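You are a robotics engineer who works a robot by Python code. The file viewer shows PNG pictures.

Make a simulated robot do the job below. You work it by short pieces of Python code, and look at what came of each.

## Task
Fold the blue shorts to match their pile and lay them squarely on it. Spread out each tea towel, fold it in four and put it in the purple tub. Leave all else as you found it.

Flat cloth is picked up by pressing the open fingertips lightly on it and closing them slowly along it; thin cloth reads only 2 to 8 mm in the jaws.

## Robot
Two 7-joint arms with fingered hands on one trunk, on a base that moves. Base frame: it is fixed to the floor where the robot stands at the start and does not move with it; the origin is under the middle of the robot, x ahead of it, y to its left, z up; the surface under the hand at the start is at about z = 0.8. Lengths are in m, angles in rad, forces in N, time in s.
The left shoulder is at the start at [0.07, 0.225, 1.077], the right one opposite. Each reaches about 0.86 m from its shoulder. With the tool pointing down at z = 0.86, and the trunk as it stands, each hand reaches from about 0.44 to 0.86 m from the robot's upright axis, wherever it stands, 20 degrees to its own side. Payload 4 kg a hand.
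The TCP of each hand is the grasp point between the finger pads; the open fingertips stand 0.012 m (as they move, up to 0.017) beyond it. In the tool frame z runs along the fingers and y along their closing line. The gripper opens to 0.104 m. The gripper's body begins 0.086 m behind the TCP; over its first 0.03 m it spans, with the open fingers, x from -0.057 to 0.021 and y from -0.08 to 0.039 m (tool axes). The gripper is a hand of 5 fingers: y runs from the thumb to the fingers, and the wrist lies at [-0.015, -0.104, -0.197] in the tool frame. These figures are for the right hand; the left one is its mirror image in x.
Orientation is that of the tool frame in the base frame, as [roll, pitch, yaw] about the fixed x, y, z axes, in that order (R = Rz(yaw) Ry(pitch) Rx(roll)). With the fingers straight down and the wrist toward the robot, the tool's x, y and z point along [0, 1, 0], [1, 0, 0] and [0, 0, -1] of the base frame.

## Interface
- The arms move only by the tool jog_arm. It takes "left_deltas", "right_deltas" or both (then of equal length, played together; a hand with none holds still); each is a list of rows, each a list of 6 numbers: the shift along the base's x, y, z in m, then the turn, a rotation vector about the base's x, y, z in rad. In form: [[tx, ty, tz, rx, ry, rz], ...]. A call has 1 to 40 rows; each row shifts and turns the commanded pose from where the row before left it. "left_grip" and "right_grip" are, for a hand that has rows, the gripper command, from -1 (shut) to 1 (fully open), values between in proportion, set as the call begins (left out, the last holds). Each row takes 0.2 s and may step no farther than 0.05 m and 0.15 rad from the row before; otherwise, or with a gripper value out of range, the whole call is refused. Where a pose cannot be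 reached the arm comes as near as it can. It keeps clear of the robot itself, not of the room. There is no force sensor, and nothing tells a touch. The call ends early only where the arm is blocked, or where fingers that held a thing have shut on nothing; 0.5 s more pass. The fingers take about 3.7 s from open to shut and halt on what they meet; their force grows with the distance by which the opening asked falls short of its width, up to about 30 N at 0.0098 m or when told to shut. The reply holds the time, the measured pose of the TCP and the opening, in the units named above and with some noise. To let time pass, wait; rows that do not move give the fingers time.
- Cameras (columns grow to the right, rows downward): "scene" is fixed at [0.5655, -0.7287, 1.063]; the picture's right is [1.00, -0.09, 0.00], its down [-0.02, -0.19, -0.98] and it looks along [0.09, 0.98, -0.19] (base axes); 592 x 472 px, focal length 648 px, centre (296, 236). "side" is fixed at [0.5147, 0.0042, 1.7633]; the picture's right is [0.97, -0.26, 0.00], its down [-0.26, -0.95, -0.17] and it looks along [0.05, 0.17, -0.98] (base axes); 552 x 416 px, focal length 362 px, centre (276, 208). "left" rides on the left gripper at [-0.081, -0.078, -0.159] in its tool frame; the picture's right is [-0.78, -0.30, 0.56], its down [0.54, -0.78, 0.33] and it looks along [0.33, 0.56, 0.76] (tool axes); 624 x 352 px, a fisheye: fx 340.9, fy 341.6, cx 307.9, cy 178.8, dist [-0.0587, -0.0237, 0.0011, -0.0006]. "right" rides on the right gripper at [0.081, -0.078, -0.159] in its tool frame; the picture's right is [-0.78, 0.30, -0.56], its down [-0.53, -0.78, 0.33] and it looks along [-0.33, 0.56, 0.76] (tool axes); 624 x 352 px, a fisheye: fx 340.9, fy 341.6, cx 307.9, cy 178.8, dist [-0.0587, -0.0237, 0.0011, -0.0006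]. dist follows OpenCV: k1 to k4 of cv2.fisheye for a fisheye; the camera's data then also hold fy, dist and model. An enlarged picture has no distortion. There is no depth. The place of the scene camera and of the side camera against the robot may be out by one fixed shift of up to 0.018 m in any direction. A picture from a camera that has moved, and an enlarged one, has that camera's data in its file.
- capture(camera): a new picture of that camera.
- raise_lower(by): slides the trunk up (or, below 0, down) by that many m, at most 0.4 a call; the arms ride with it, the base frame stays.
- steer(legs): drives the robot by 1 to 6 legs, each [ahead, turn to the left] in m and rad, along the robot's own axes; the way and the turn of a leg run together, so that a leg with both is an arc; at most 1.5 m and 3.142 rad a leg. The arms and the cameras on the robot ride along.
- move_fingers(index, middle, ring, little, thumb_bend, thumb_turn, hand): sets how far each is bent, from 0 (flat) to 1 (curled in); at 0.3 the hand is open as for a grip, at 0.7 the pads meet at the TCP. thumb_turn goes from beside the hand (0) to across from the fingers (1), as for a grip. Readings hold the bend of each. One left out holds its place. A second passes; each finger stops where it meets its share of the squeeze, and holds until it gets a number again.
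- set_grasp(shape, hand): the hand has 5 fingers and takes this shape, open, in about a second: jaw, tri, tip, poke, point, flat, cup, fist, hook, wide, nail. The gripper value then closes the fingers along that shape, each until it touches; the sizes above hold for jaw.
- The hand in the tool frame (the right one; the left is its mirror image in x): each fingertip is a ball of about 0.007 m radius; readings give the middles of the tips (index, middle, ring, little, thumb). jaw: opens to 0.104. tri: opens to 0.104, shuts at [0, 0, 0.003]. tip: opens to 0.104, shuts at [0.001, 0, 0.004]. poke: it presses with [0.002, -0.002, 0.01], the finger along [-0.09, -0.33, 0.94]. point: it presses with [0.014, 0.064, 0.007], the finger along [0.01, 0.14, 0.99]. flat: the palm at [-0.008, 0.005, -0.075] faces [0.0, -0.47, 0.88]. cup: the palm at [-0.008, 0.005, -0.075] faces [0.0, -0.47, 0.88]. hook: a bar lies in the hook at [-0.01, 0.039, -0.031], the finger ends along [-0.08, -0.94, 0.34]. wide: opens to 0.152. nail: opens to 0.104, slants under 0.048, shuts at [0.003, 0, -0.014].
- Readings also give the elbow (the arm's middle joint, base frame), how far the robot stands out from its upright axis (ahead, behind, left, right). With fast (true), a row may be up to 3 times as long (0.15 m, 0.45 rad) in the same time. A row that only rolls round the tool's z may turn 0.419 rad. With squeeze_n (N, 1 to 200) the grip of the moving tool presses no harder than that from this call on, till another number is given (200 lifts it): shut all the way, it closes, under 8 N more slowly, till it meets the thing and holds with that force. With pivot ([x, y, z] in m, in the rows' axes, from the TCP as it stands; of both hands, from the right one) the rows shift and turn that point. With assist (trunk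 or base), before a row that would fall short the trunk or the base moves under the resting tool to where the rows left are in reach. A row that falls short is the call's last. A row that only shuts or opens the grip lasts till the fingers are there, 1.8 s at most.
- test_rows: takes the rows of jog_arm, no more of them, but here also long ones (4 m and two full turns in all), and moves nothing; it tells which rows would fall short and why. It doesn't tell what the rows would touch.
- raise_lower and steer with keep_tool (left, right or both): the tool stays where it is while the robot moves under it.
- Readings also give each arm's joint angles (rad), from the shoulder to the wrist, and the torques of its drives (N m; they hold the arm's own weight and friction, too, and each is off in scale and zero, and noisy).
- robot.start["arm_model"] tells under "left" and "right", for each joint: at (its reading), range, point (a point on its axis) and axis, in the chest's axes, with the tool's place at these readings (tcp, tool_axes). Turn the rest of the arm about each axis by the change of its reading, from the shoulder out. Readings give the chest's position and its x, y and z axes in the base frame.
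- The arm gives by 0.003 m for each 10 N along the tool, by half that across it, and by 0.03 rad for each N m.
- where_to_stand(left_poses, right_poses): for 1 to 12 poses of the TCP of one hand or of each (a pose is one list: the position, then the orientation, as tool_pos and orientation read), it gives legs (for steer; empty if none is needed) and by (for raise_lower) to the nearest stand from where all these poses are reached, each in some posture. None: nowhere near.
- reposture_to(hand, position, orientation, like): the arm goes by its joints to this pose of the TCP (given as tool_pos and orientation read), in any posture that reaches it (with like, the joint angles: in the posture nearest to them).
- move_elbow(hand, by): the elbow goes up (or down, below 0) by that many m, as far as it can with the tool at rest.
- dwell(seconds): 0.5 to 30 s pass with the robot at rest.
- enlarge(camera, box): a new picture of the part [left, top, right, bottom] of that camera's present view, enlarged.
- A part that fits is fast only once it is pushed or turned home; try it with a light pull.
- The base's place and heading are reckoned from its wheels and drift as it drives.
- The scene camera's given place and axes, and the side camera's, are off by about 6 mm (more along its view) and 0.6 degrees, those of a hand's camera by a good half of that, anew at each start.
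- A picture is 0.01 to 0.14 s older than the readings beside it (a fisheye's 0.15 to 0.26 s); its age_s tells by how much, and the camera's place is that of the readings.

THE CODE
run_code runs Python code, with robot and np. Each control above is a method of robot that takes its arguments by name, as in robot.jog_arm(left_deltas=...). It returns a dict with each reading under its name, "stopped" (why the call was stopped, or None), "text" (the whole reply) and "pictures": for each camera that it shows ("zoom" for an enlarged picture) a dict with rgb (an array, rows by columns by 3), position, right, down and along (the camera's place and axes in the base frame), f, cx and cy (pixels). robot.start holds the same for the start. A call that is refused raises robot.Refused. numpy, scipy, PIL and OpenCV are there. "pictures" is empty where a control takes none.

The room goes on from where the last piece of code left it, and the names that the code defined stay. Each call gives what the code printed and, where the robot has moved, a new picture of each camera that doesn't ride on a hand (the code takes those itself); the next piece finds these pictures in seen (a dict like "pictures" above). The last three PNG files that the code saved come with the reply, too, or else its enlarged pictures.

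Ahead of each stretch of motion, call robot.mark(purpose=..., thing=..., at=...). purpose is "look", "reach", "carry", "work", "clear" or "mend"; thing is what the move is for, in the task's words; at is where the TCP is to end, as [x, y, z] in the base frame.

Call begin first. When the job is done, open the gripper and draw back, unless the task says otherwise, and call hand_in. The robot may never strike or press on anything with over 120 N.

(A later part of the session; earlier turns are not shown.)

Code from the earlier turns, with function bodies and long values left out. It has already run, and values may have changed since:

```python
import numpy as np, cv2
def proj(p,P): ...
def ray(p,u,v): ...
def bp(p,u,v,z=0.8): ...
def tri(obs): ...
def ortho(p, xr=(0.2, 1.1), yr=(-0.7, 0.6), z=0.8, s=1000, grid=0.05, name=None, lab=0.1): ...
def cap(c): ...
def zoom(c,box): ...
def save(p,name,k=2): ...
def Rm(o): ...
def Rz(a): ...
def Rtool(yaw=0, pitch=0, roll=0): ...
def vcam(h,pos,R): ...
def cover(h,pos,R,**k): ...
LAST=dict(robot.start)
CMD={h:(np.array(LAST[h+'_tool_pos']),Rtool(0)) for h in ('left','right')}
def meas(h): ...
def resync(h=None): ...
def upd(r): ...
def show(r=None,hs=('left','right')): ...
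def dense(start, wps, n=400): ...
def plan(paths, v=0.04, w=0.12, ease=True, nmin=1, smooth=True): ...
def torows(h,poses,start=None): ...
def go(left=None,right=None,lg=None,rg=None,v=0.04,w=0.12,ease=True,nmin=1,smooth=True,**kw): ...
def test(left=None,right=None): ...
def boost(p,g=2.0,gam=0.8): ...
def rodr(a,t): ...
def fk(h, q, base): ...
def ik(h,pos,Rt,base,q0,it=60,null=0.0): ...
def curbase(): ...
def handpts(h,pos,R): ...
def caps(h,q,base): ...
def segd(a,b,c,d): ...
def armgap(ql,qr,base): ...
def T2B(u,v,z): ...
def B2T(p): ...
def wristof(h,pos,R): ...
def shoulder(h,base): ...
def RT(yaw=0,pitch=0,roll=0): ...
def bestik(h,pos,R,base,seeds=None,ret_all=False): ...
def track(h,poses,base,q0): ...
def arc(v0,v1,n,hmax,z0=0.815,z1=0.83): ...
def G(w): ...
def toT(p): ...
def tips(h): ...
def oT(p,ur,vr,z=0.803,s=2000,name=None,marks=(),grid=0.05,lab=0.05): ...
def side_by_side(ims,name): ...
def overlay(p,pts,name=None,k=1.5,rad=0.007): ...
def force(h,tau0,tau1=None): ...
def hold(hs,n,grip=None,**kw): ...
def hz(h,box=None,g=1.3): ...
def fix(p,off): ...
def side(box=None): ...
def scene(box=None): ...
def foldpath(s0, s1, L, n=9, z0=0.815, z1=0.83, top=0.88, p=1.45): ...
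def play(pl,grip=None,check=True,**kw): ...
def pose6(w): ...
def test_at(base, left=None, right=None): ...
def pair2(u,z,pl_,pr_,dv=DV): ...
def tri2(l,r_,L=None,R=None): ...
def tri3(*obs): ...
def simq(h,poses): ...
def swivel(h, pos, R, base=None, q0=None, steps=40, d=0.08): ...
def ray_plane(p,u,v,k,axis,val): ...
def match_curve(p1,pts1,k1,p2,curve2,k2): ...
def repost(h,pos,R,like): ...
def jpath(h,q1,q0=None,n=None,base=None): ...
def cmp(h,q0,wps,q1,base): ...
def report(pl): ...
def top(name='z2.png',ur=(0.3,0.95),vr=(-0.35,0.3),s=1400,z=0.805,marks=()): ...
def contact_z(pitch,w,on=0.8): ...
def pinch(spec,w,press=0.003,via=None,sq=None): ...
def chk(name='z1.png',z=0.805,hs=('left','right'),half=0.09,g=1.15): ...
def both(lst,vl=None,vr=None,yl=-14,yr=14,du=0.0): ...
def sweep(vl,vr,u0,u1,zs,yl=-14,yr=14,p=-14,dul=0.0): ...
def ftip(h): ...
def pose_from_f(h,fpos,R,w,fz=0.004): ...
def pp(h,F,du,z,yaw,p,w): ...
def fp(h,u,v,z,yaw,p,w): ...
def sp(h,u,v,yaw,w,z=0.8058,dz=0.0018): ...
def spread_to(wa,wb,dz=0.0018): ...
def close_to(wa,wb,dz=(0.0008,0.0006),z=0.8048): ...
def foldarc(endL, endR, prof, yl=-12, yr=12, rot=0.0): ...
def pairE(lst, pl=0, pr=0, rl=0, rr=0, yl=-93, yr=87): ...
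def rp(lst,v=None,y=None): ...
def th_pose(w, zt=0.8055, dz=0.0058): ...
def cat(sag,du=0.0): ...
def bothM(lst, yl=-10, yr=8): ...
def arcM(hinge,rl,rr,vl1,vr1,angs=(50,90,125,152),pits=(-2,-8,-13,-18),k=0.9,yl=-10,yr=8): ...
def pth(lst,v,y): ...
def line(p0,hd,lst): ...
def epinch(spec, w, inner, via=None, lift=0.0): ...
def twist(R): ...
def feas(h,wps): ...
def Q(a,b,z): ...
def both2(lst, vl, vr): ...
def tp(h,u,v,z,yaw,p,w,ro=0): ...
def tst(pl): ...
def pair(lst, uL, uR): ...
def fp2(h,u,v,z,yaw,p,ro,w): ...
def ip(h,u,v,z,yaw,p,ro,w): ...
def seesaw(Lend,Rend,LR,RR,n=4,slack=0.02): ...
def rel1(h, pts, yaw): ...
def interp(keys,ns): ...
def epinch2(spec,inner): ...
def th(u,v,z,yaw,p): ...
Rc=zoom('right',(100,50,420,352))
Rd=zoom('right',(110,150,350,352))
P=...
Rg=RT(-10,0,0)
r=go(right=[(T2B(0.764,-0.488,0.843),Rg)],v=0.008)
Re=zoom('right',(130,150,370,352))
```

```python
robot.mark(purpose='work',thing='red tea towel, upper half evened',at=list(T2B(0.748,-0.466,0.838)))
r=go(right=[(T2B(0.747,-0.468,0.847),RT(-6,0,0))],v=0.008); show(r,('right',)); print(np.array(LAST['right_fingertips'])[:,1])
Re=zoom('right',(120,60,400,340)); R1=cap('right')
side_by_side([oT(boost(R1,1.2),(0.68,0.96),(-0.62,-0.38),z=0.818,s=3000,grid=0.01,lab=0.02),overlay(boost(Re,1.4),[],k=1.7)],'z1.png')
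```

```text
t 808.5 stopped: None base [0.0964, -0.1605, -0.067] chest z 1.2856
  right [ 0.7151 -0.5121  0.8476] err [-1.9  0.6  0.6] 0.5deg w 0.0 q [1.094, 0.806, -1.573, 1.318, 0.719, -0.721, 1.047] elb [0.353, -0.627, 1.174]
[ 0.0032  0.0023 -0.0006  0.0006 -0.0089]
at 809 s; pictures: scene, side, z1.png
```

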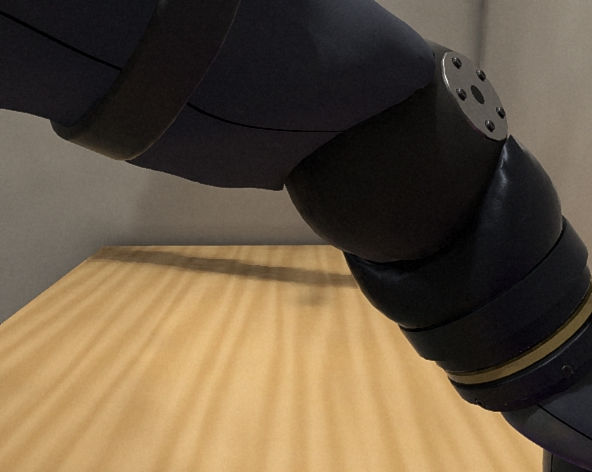

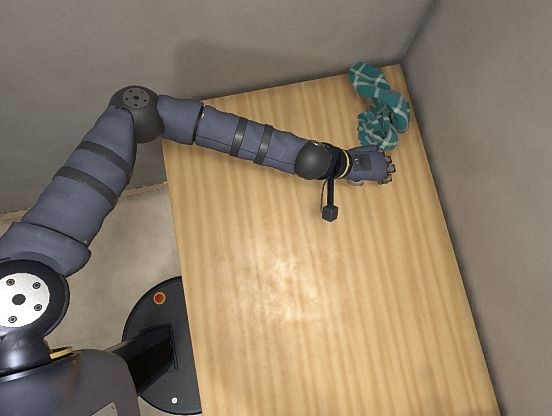

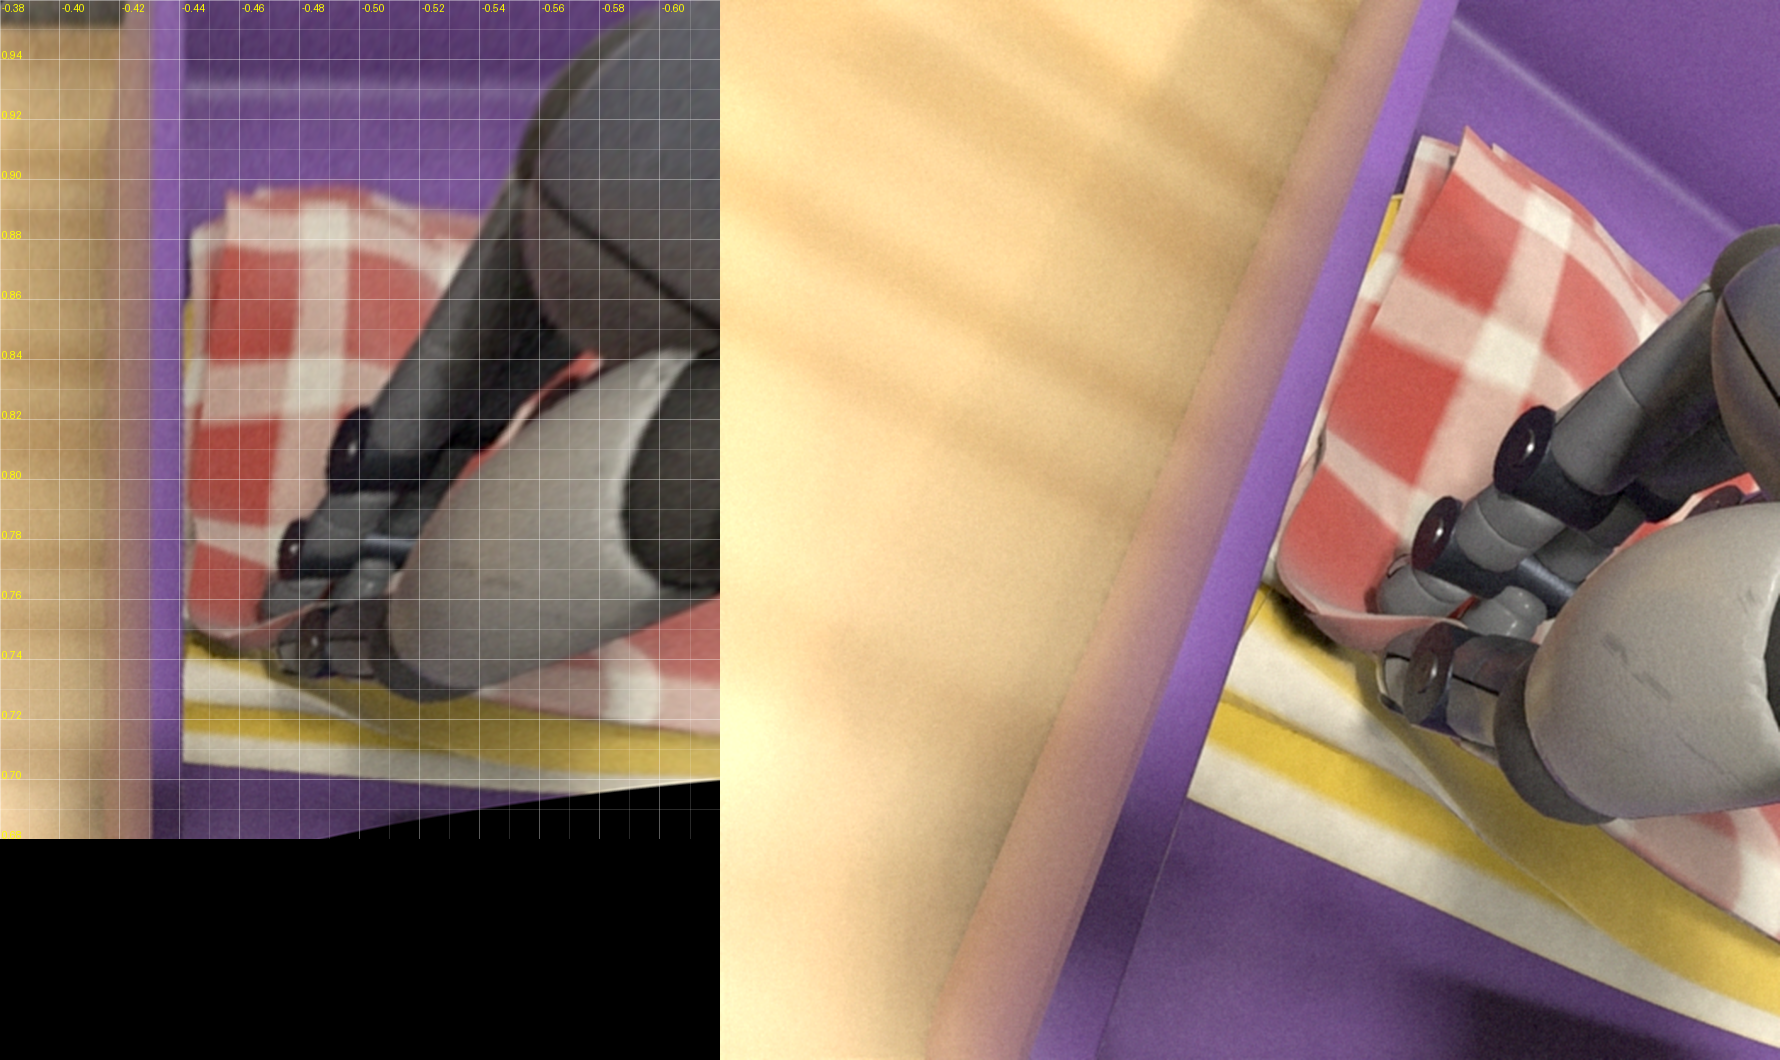

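```python
Rg=RT(-6,0,0)
r=go(right=[(T2B(0.757,-0.471,0.836),Rg)],v=0.01)
robot.mark(purpose='clear',thing='red tea towel',at=list(T2B(0.75,-0.43,0.985)))
r=play(plan({'right':[(T2B(0.746,-0.471,0.840),Rg)]},nmin=5,ease=False),{'right':G(0.055)},check=False)
r=go(right=[(T2B(0.742,-0.472,0.885),Rg),(T2B(0.745,-0.455,0.95),RT(-40,-4,12)),(T2B(0.74,-0.42,0.99),RT(-70,-8,26))],v=0.035,w=0.14); show(r,('right',))
R1=cap('right'); Rc=zoom('right',(130,10,450,310))
side_by_side([oT(boost(R1,1.2),(0.62,0.98),(-0.76,-0.38),z=0.818,s=2200,grid=0.02,lab=0.04),overlay(boost(Rc,1.3),[],k=1.5)],'z1.png')
```

```text
t 814.0 stopped: None base [0.0964, -0.1605, -0.067] chest z 1.2843
  right [ 0.7107 -0.4637  0.9908] err [-2.3  0.7  0.8] 0.4deg w 0.055 q [1.141, 0.794, -1.316, 1.693, 0.623, -1.487, 2.302] elb [0.362, -0.626, 1.187]
at 814 s; pictures: scene, side, z1.png
```

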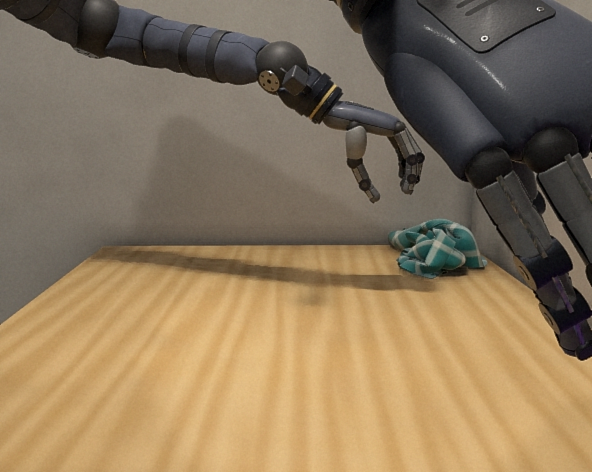

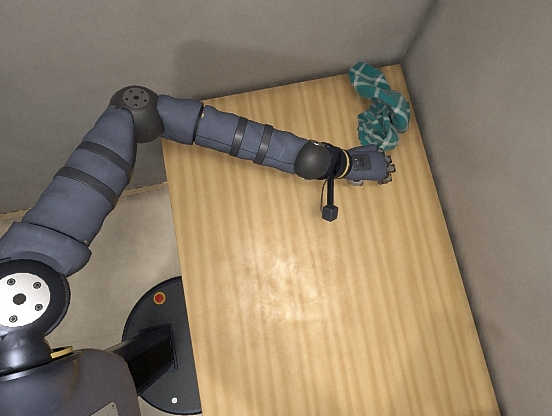

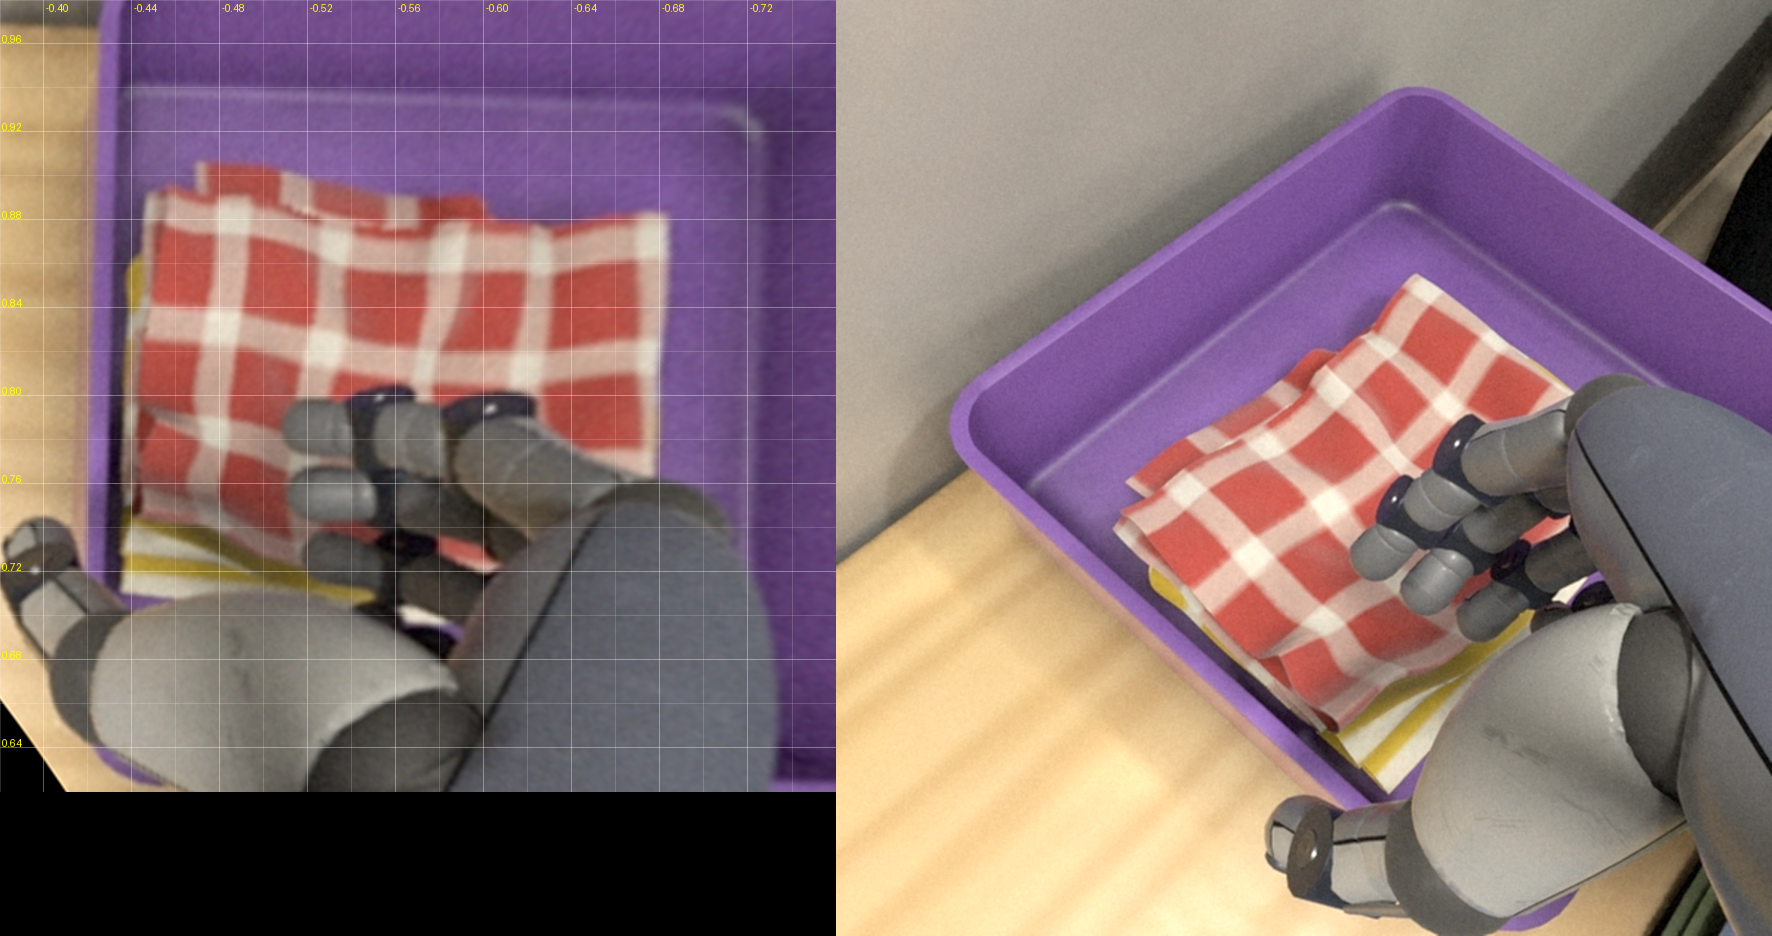

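```python
A1=side((335,55,425,165)); B1=scene((380,205,500,290)); L1=cap('left')
side_by_side([overlay(boost(A1,1.6),[],k=1.8),overlay(boost(B1,1.5),[],k=1.6)],'z1.png')
overlay(boost(L1,1.2),[],'z2.png',k=2.5)
oT(boost(side((320,45,440,175)),1.6),(0.76,0.99),(0.24,0.60),z=0.81,s=4000,grid=0.01,lab=0.02,name='z3.png')
```

```text
at 814 s; pictures: z1.png, z2.png, z3.png
```

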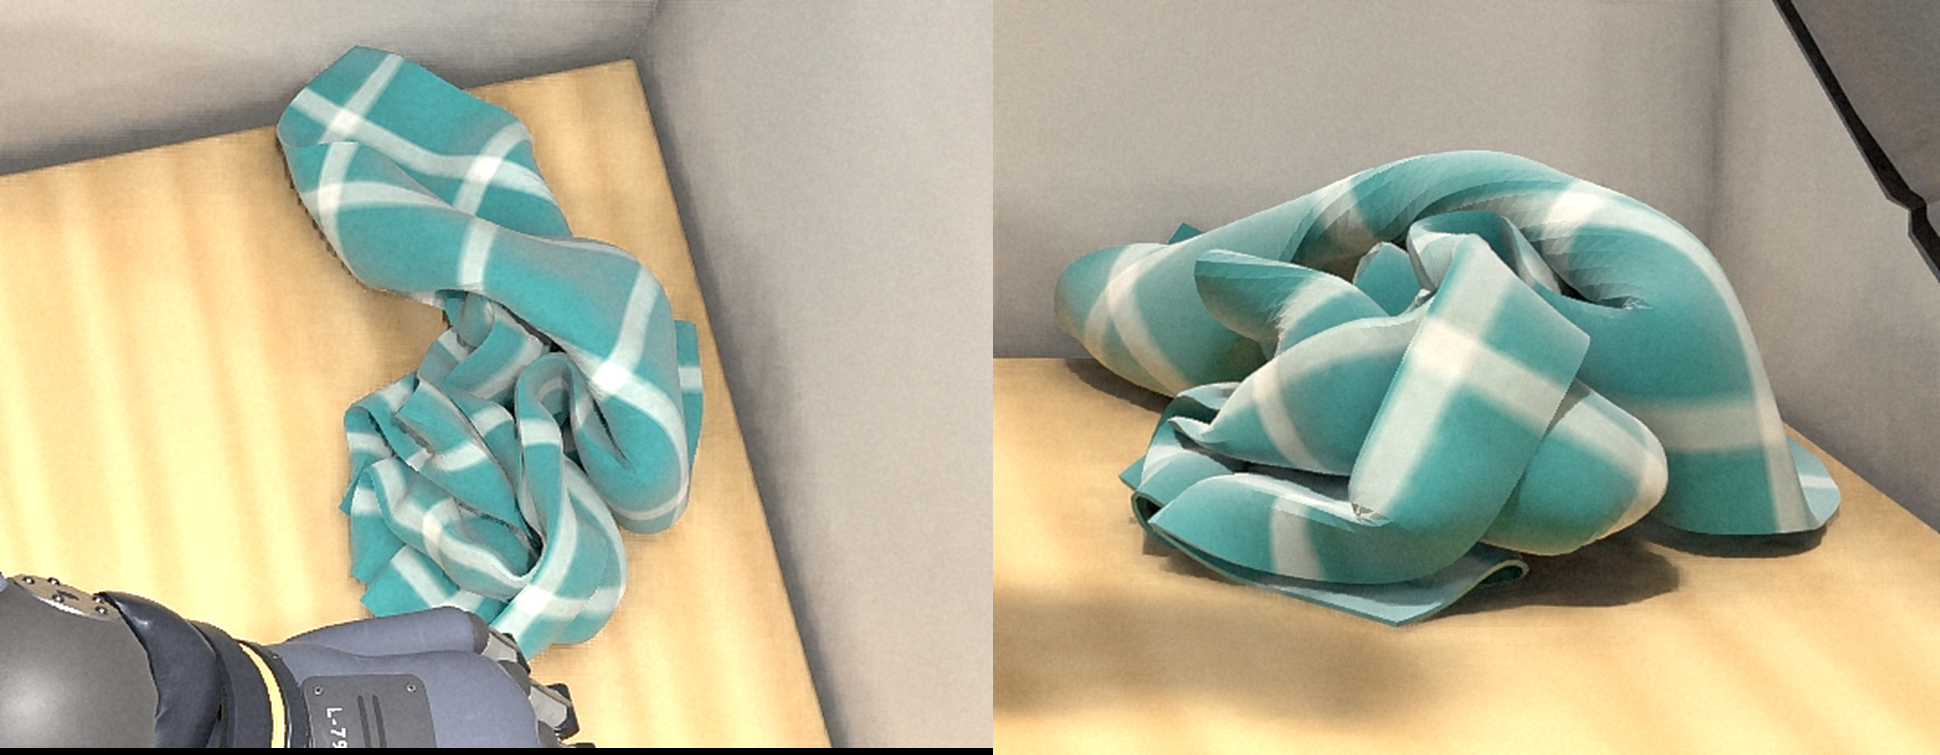

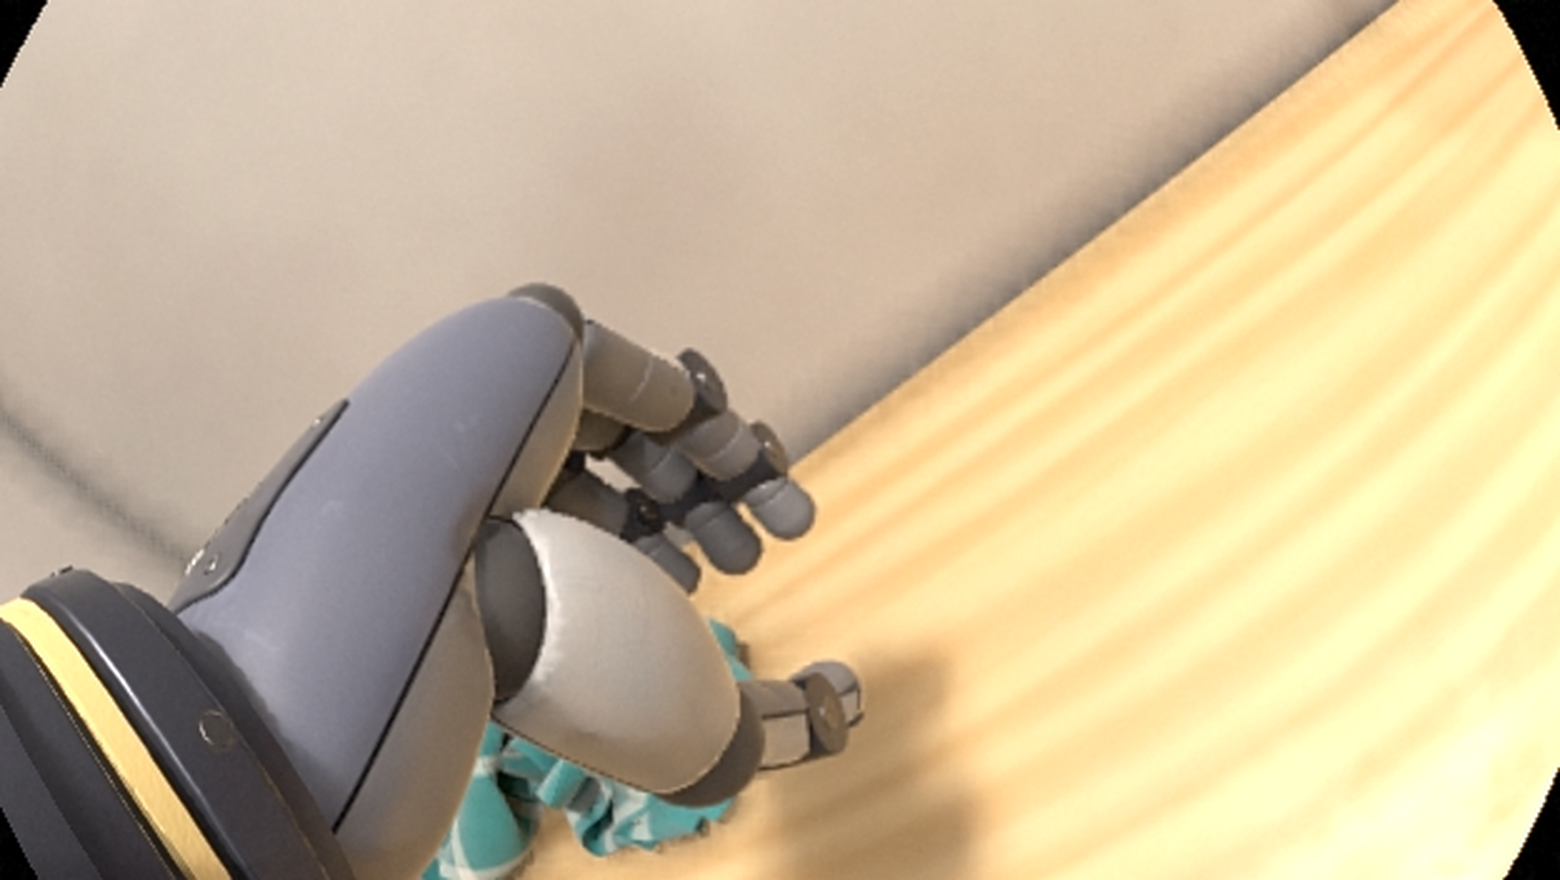

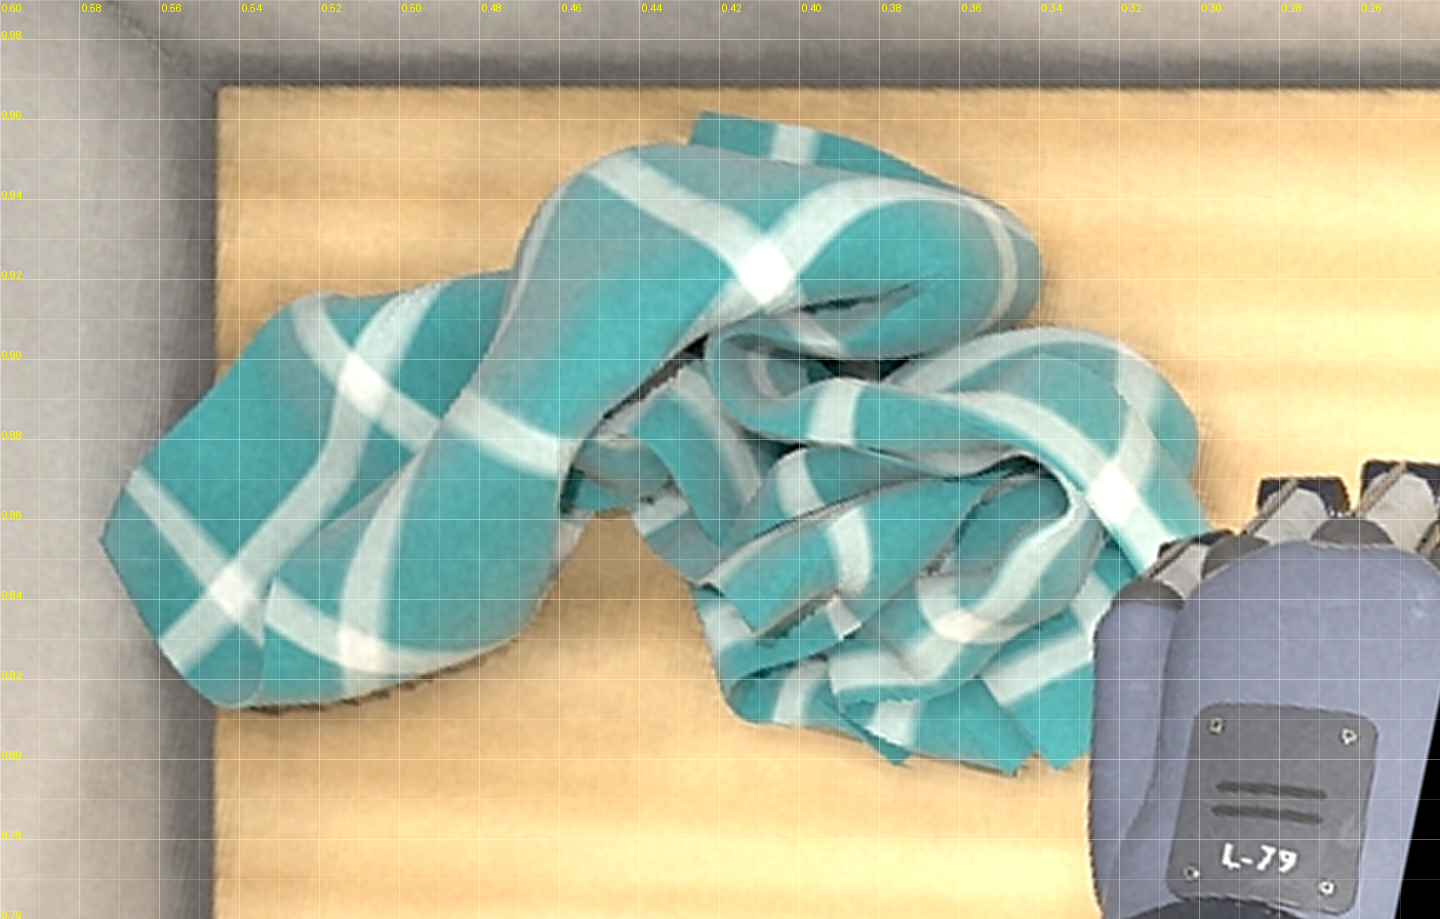

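```python
robot.mark(purpose='reach',thing='teal tea towel, corner',at=list(T2B(0.835,0.31,0.815)))
pl=plan({'left':[(T2B(0.815,0.325,0.895),RT(20,17))]},v=0.035); report(pl)
r=play(pl,{'left':G(0.05)}); show(r,('left',))
L1=zoom('left',(260,190,420,350)); B1=scene((392,235,472,290))
side_by_side([overlay(boost(L1,1.3),[],k=1.5),overlay(boost(B1,1.6),[],k=1.7)],'z1.png')
```

```text
left 6 rows; ikerr 0.0 elbow end [0.37 0.3  1.15] minz 1.15 max v 0.34 wrist minz 1.05 q end [ 0.89  0.84 -1.1   1.02  0.44 -0.55  1.  ] margin [2.03 1.24 1.36 0.98 2.19 1.44 2.  ] max step 0.12
t 815.6 stopped: None base [0.0964, -0.1605, -0.067] chest z 1.285
  left [0.8331 0.2735 0.8945] err [-0.2 -1.1 -0.5] 0.3deg w 0.0492 q [0.897, 0.84, -1.114, 1.016, 0.449, -0.543, 1.005] elb [0.384, 0.281, 1.146]
at 816 s; pictures: scene, side, z1.png
```

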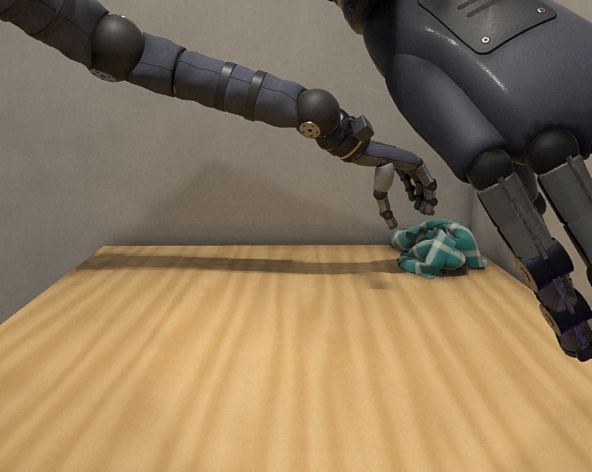

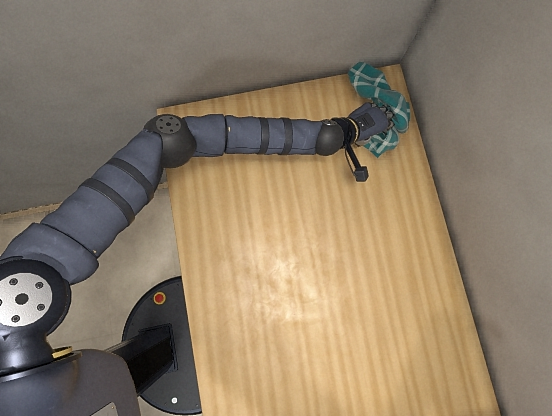

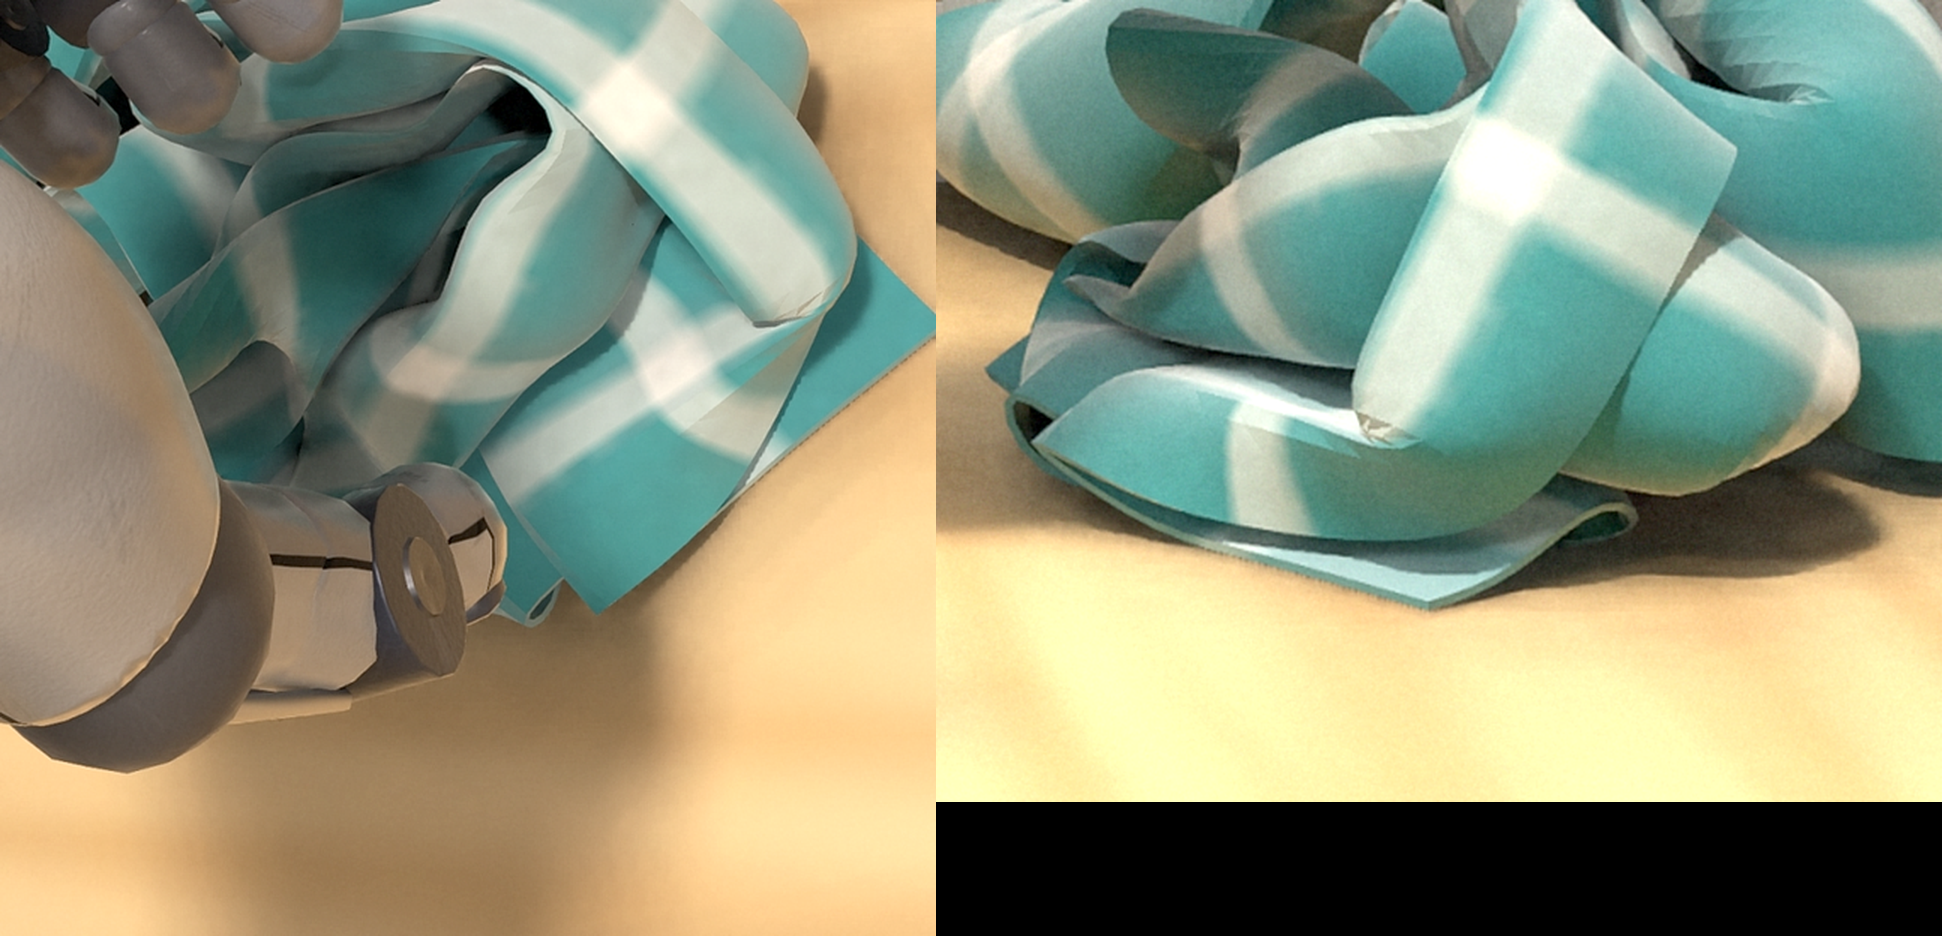

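```python
L2=zoom('left',(335,255,400,320)); B2=scene((396,255,426,280)); A2=side((355,120,405,162))
side_by_side([overlay(boost(L2,1.4),[],k=1.5),overlay(boost(B2,1.8),[],k=1.7)],'z1.png')
overlay(boost(A2,1.8),[],'z2.png',k=1.8)
print('tip',tri3((L1,598,613,1.5),(B1,1032-936,440,1.7)))
print('loop',tri3((L1,530,625,1.5),(B1,1010-936,400,1.7)))
print('flat',tri3((L1,945,330,1.5),(B1,1430-936,603,1.7)))
print('crease',tri3((L1,775,322,1.5),(B1,1372-936,430,1.7)))
print('cross',tri3((L1,628,108,1.5),(B1,1510-936,170,1.7)))
print('cross2',tri3((L1,672,375,1.5),(B1,1260-936,392,1.7)))
```

```text
tip (array([0.8  , 0.33 , 0.812]), array([0.0011, 0.0011]))
loop (array([0.799, 0.339, 0.815]), array([0.0015, 0.0015]))
flat (array([0.841, 0.283, 0.802]), array([0.0021, 0.0021]))
crease (array([0.837, 0.3  , 0.82 ]), array([0.0021, 0.0021]))
cross (array([0.855, 0.305, 0.852]), array([0.0019, 0.0019]))
cross2 (array([0.828, 0.314, 0.823]), array([0.0001, 0.0001]))
at 816 s; pictures: z1.png, z2.png
```

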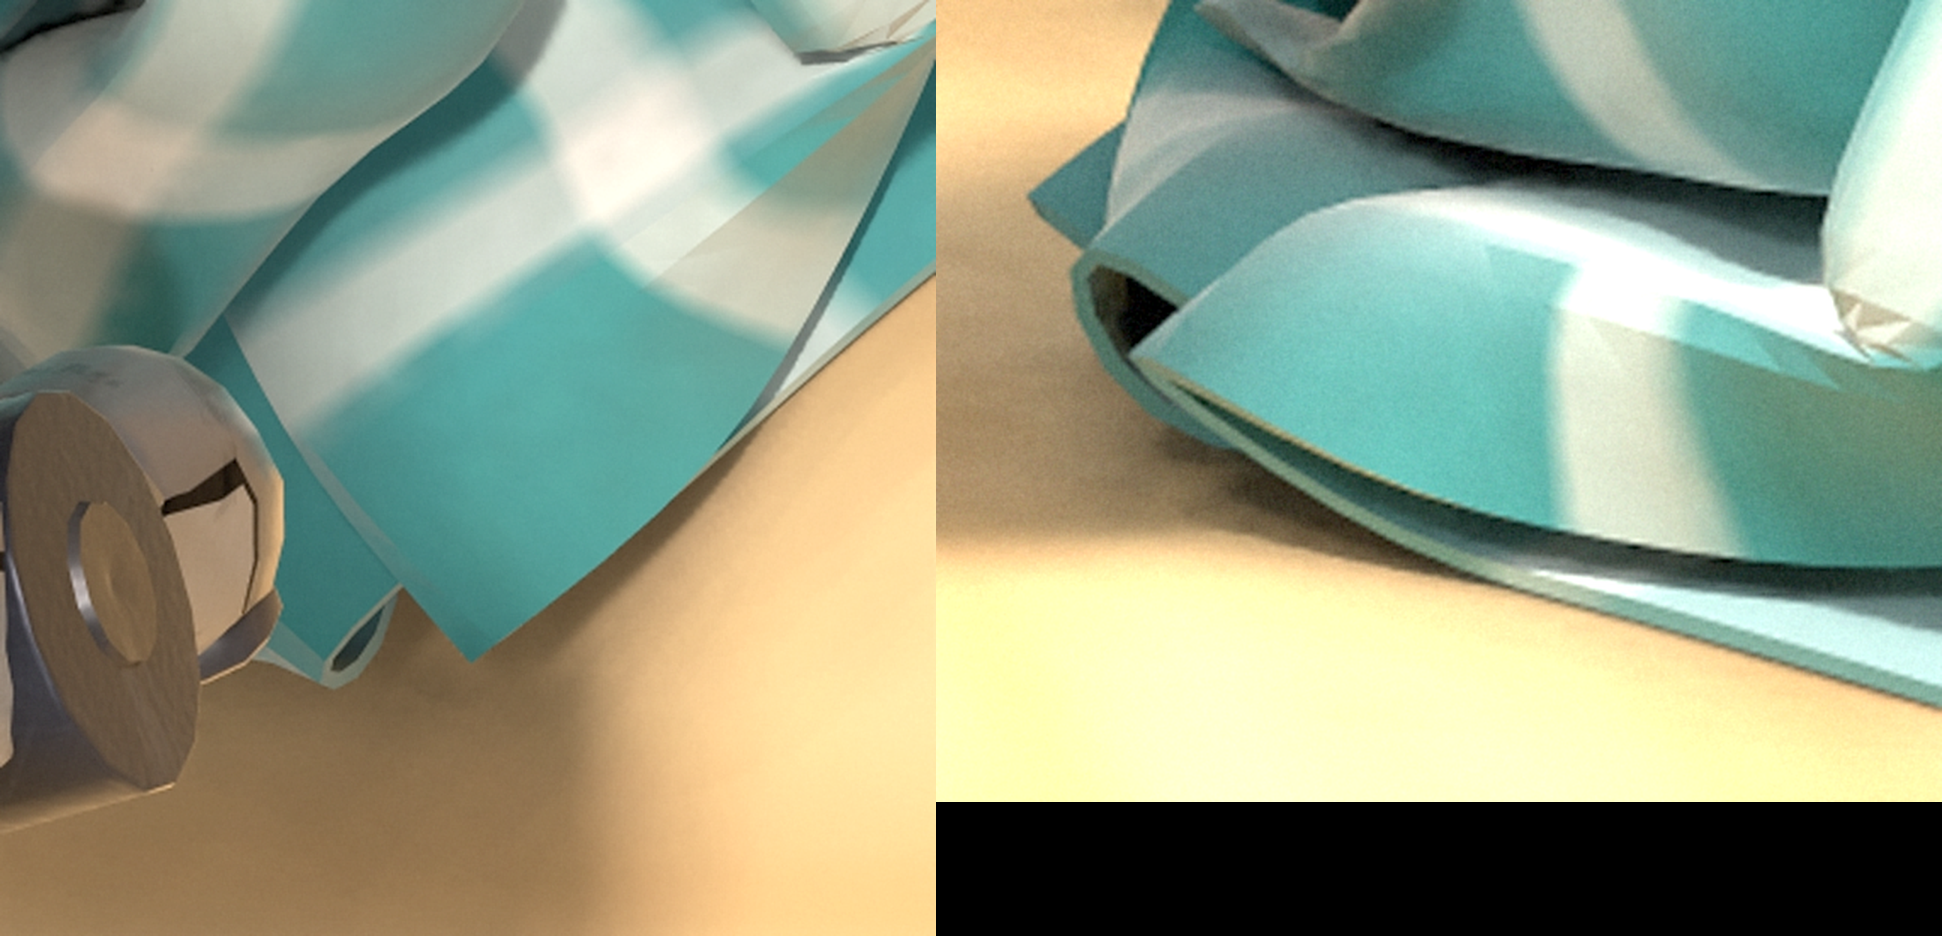

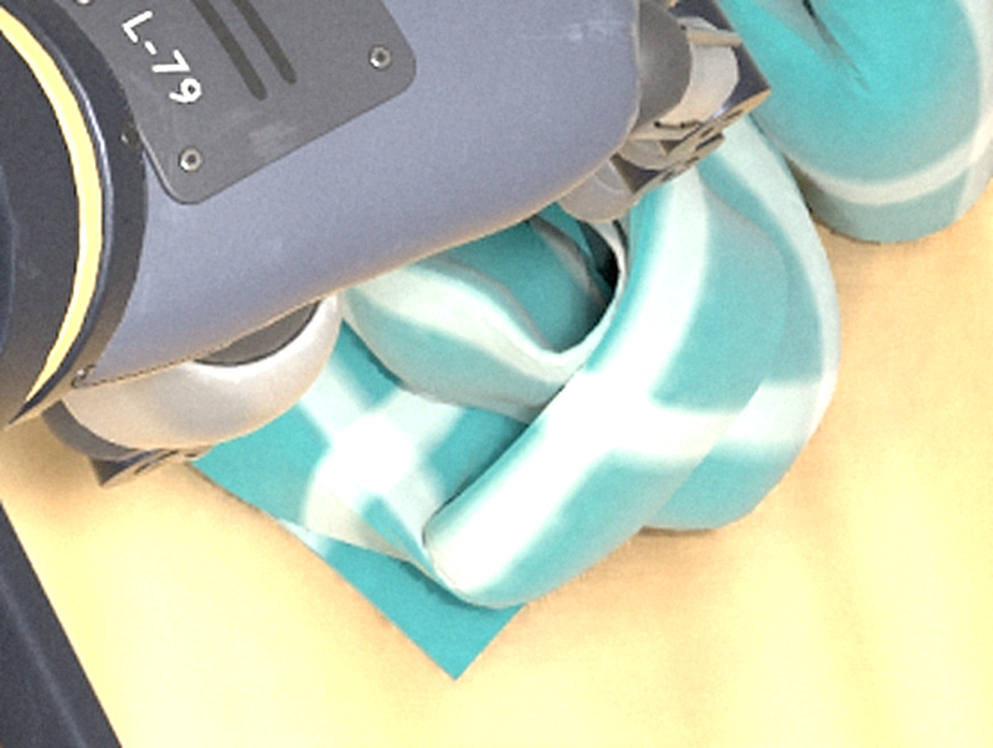

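```python
Lw=[fp('left',0.831,0.331,0.909,8,4,0.038)]
Rw=[(T2B(0.61,-0.22,1.01),RT(-50,0,51))]
pl=plan({'left':Lw,'right':Rw},v=0.04,w=0.12); report(pl)
r=play(pl,{'left':G(0.038)})
r=upd(robot.raise_lower(by=-0.08)); print(r['stopped'])
for h in ('left','right'): CMD[h]=(CMD[h][0]+np.array([0,0,-0.08]),CMD[h][1])
show(r)
r=go(left=[fp('left',0.831,0.331,0.8165,8,4,0.038)],v=0.008); show(r,('left',))
print([B2T(t).round(4) for t in tips('left')])
L2=zoom('left',(270,200,390,320)); B2=scene((385,235,455,290))
side_by_side([overlay(boost(L2,1.5),[],k=1.5),overlay(boost(B2,1.8),[],k=1.7)],'z1.png')
```

```text
left 7 rows; ikerr 0.0 elbow end [0.39 0.3  1.18] minz 1.15 max v 0.31 wrist minz 1.06 q end [ 1.08  0.84 -1.24  0.86  1.2  -0.62  0.23] margin [1.89 1.24 1.32 0.83 1.66 1.39 2.06] max step 0.14
right 7 rows; ikerr 0.0 elbow end [ 0.4  -0.55  1.12] minz 1.12 max v -0.55 wrist minz 1.12 q end [ 0.95  0.62 -1.54  2.22 -0.08 -1.66  2.7 ] margin [1.84 1.02 1.02 0.3  2.29 0.35 0.3 ] max step 0.14
span [0.587 0.738] gap 0.312
None
t 819.7 stopped: None base [0.0964, -0.1605, -0.067] chest z 1.2051
  left [0.8228 0.2746 0.8329] err [-0.9 -0.4  1.7] 0.4deg w 0.0358 q [1.072, 0.848, -1.23, 0.876, 1.194, -0.623, 0.239] elb [0.403, 0.281, 1.1001]
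  right [ 0.5928 -0.2559  0.931 ] err [-2.6  0.9  1. ] 0.4deg w 0.055 q [0.904, 0.614, -1.491, 2.225, -0.094, -1.658, 2.662] elb [0.362, -0.577, 1.0321]
t 820.6 stopped: None base [0.0964, -0.1605, -0.067] chest z 1.2051
  left [0.8227 0.2744 0.8192] err [-1.  -0.6  0.5] 0.4deg w 0.0358 q [1.052, 0.829, -1.227, 0.843, 1.201, -0.597, 0.22] elb [0.404, 0.276, 1.094]
[array([0.831 , 0.3215, 0.8169]), array([0.8292, 0.3387, 0.8173]), array([0.8272, 0.3556, 0.8214]), array([0.8263, 0.3694, 0.8331]), array([0.7778, 0.3206, 0.8143])]
at 821 s; pictures: scene, side, z1.png
```

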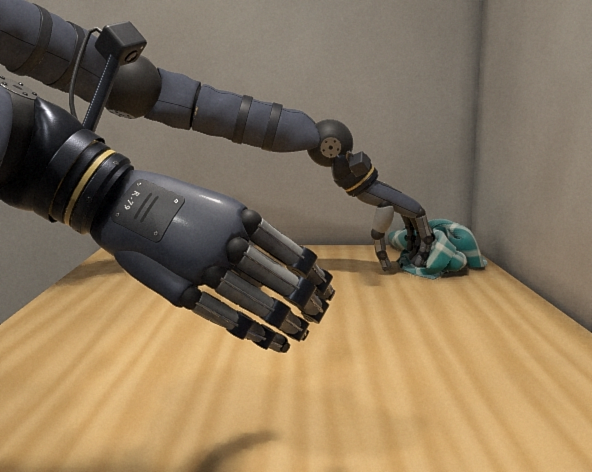

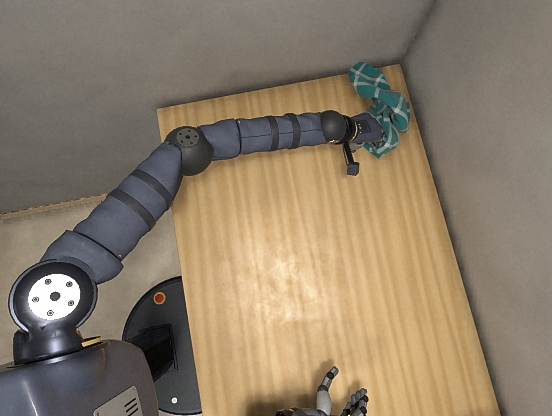

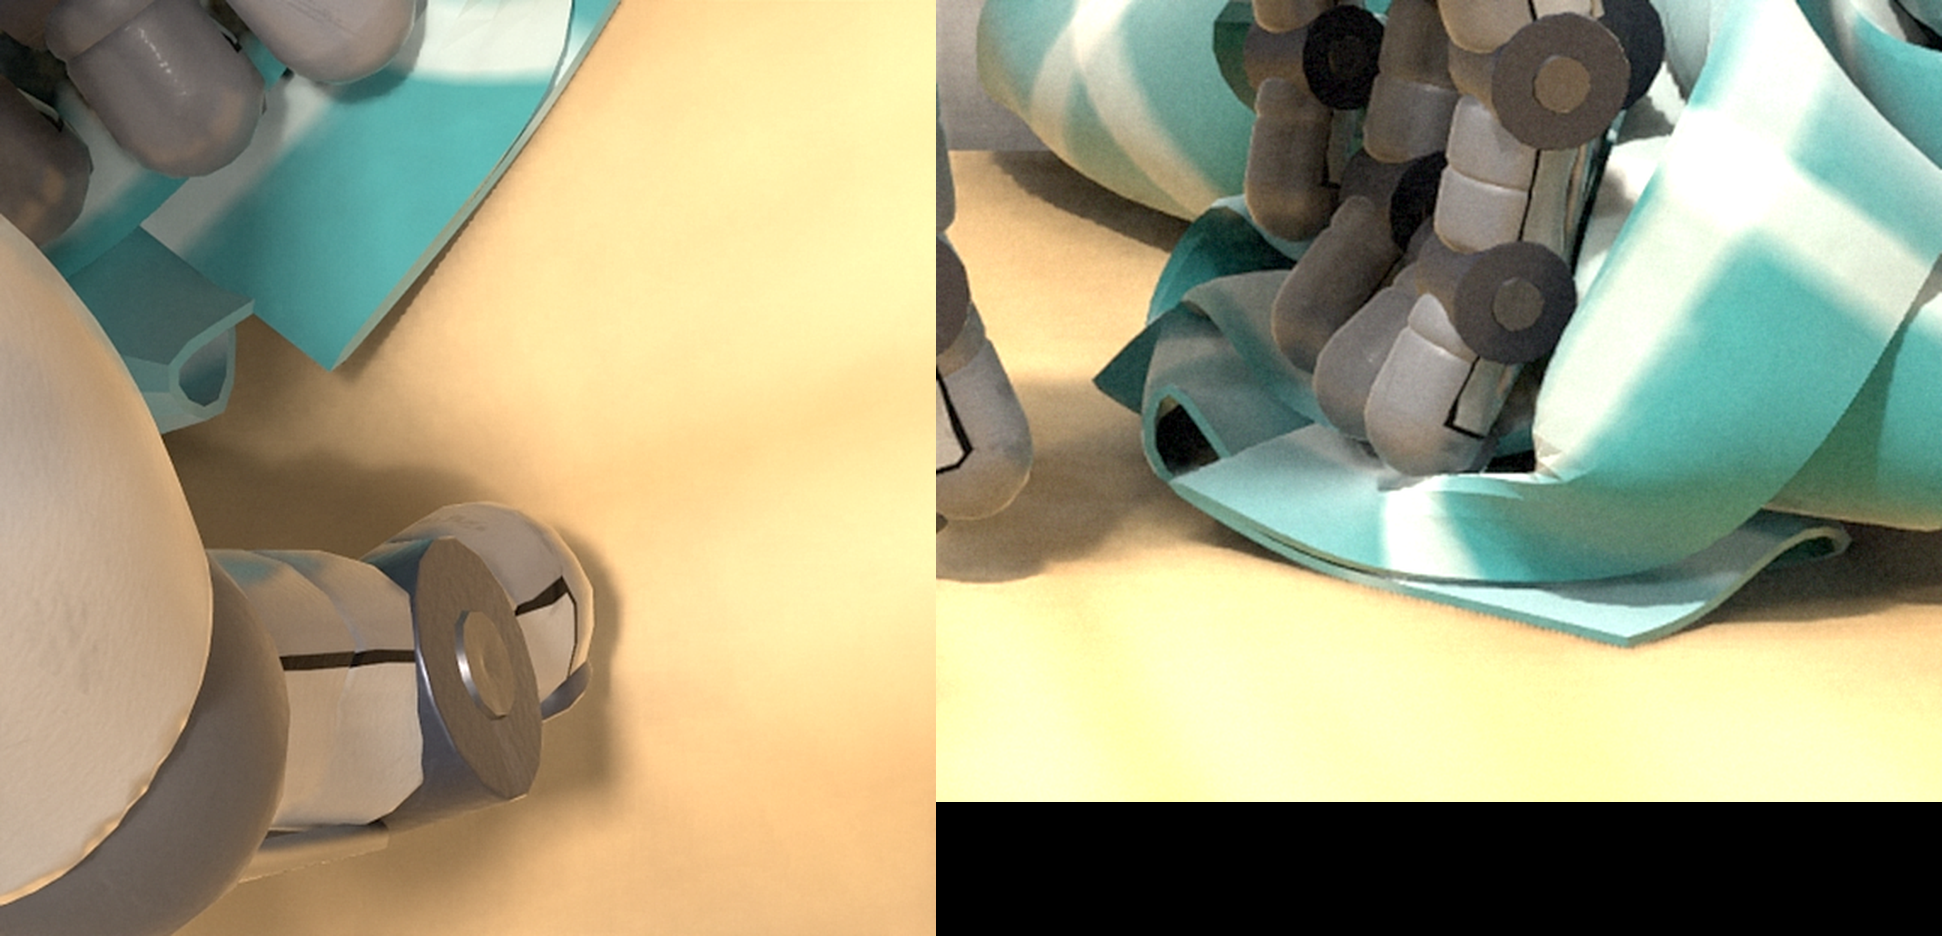

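```python
a=fp('left',0.831,0.333,0.8125,8,4.5,0.036); b=fp('left',0.831,0.333,0.8115,8,4.5,0.004)
r=go(left=[a],v=0.008)
r=play(plan({'left':[b]},nmin=7,ease=False),{'left':-1},check=False); show(r,('left',)); print(np.array(LAST['left_fingertips'])[:,1])
h0=hz('left')
robot.mark(purpose='carry',thing='teal tea towel',at=list(T2B(0.76,0.0,1.40)))
r=upd(robot.raise_lower(by=0.08)); print(r['stopped'])
for h in ('left','right'): CMD[h]=(CMD[h][0]+np.array([0,0,0.08]),CMD[h][1])
show(r); print(np.array(LAST['left_fingertips'])[:,1])
B2=scene((370,170,500,290))
side_by_side([h0,hz('left'),overlay(boost(B2,1.6),[],k=1.2)],'z1.png')
```

```text
t 823.2 stopped: None base [0.0964, -0.1605, -0.067] chest z 1.2051
  left [0.8396 0.2775 0.8153] err [-1.1 -0.8  0.5] 0.3deg w 0.0 q [1.072, 0.744, -1.196, 0.677, 1.278, -0.581, 0.072] elb [0.422, 0.254, 1.089]
[ 0.003   0.0016 -0.0002  0.0034 -0.0058]
None
t 825.0 stopped: None base [0.0964, -0.1605, -0.067] chest z 1.2846
  left [0.8401 0.2781 0.8935] err [-0.6 -0.2 -1.3] 0.3deg w 0.0 q [1.08, 0.744, -1.22, 0.674, 1.297, -0.574, 0.072] elb [0.423, 0.254, 1.17]
  right [ 0.5929 -0.2555  1.0095] err [-2.5  1.3 -0.5] 0.5deg w 0.055 q [0.902, 0.614, -1.494, 2.225, -0.094, -1.66, 2.662] elb [0.362, -0.577, 1.112]
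[ 0.0047  0.0034  0.0035  0.0055 -0.0039]
at 825 s; pictures: scene, side, z1.png
```

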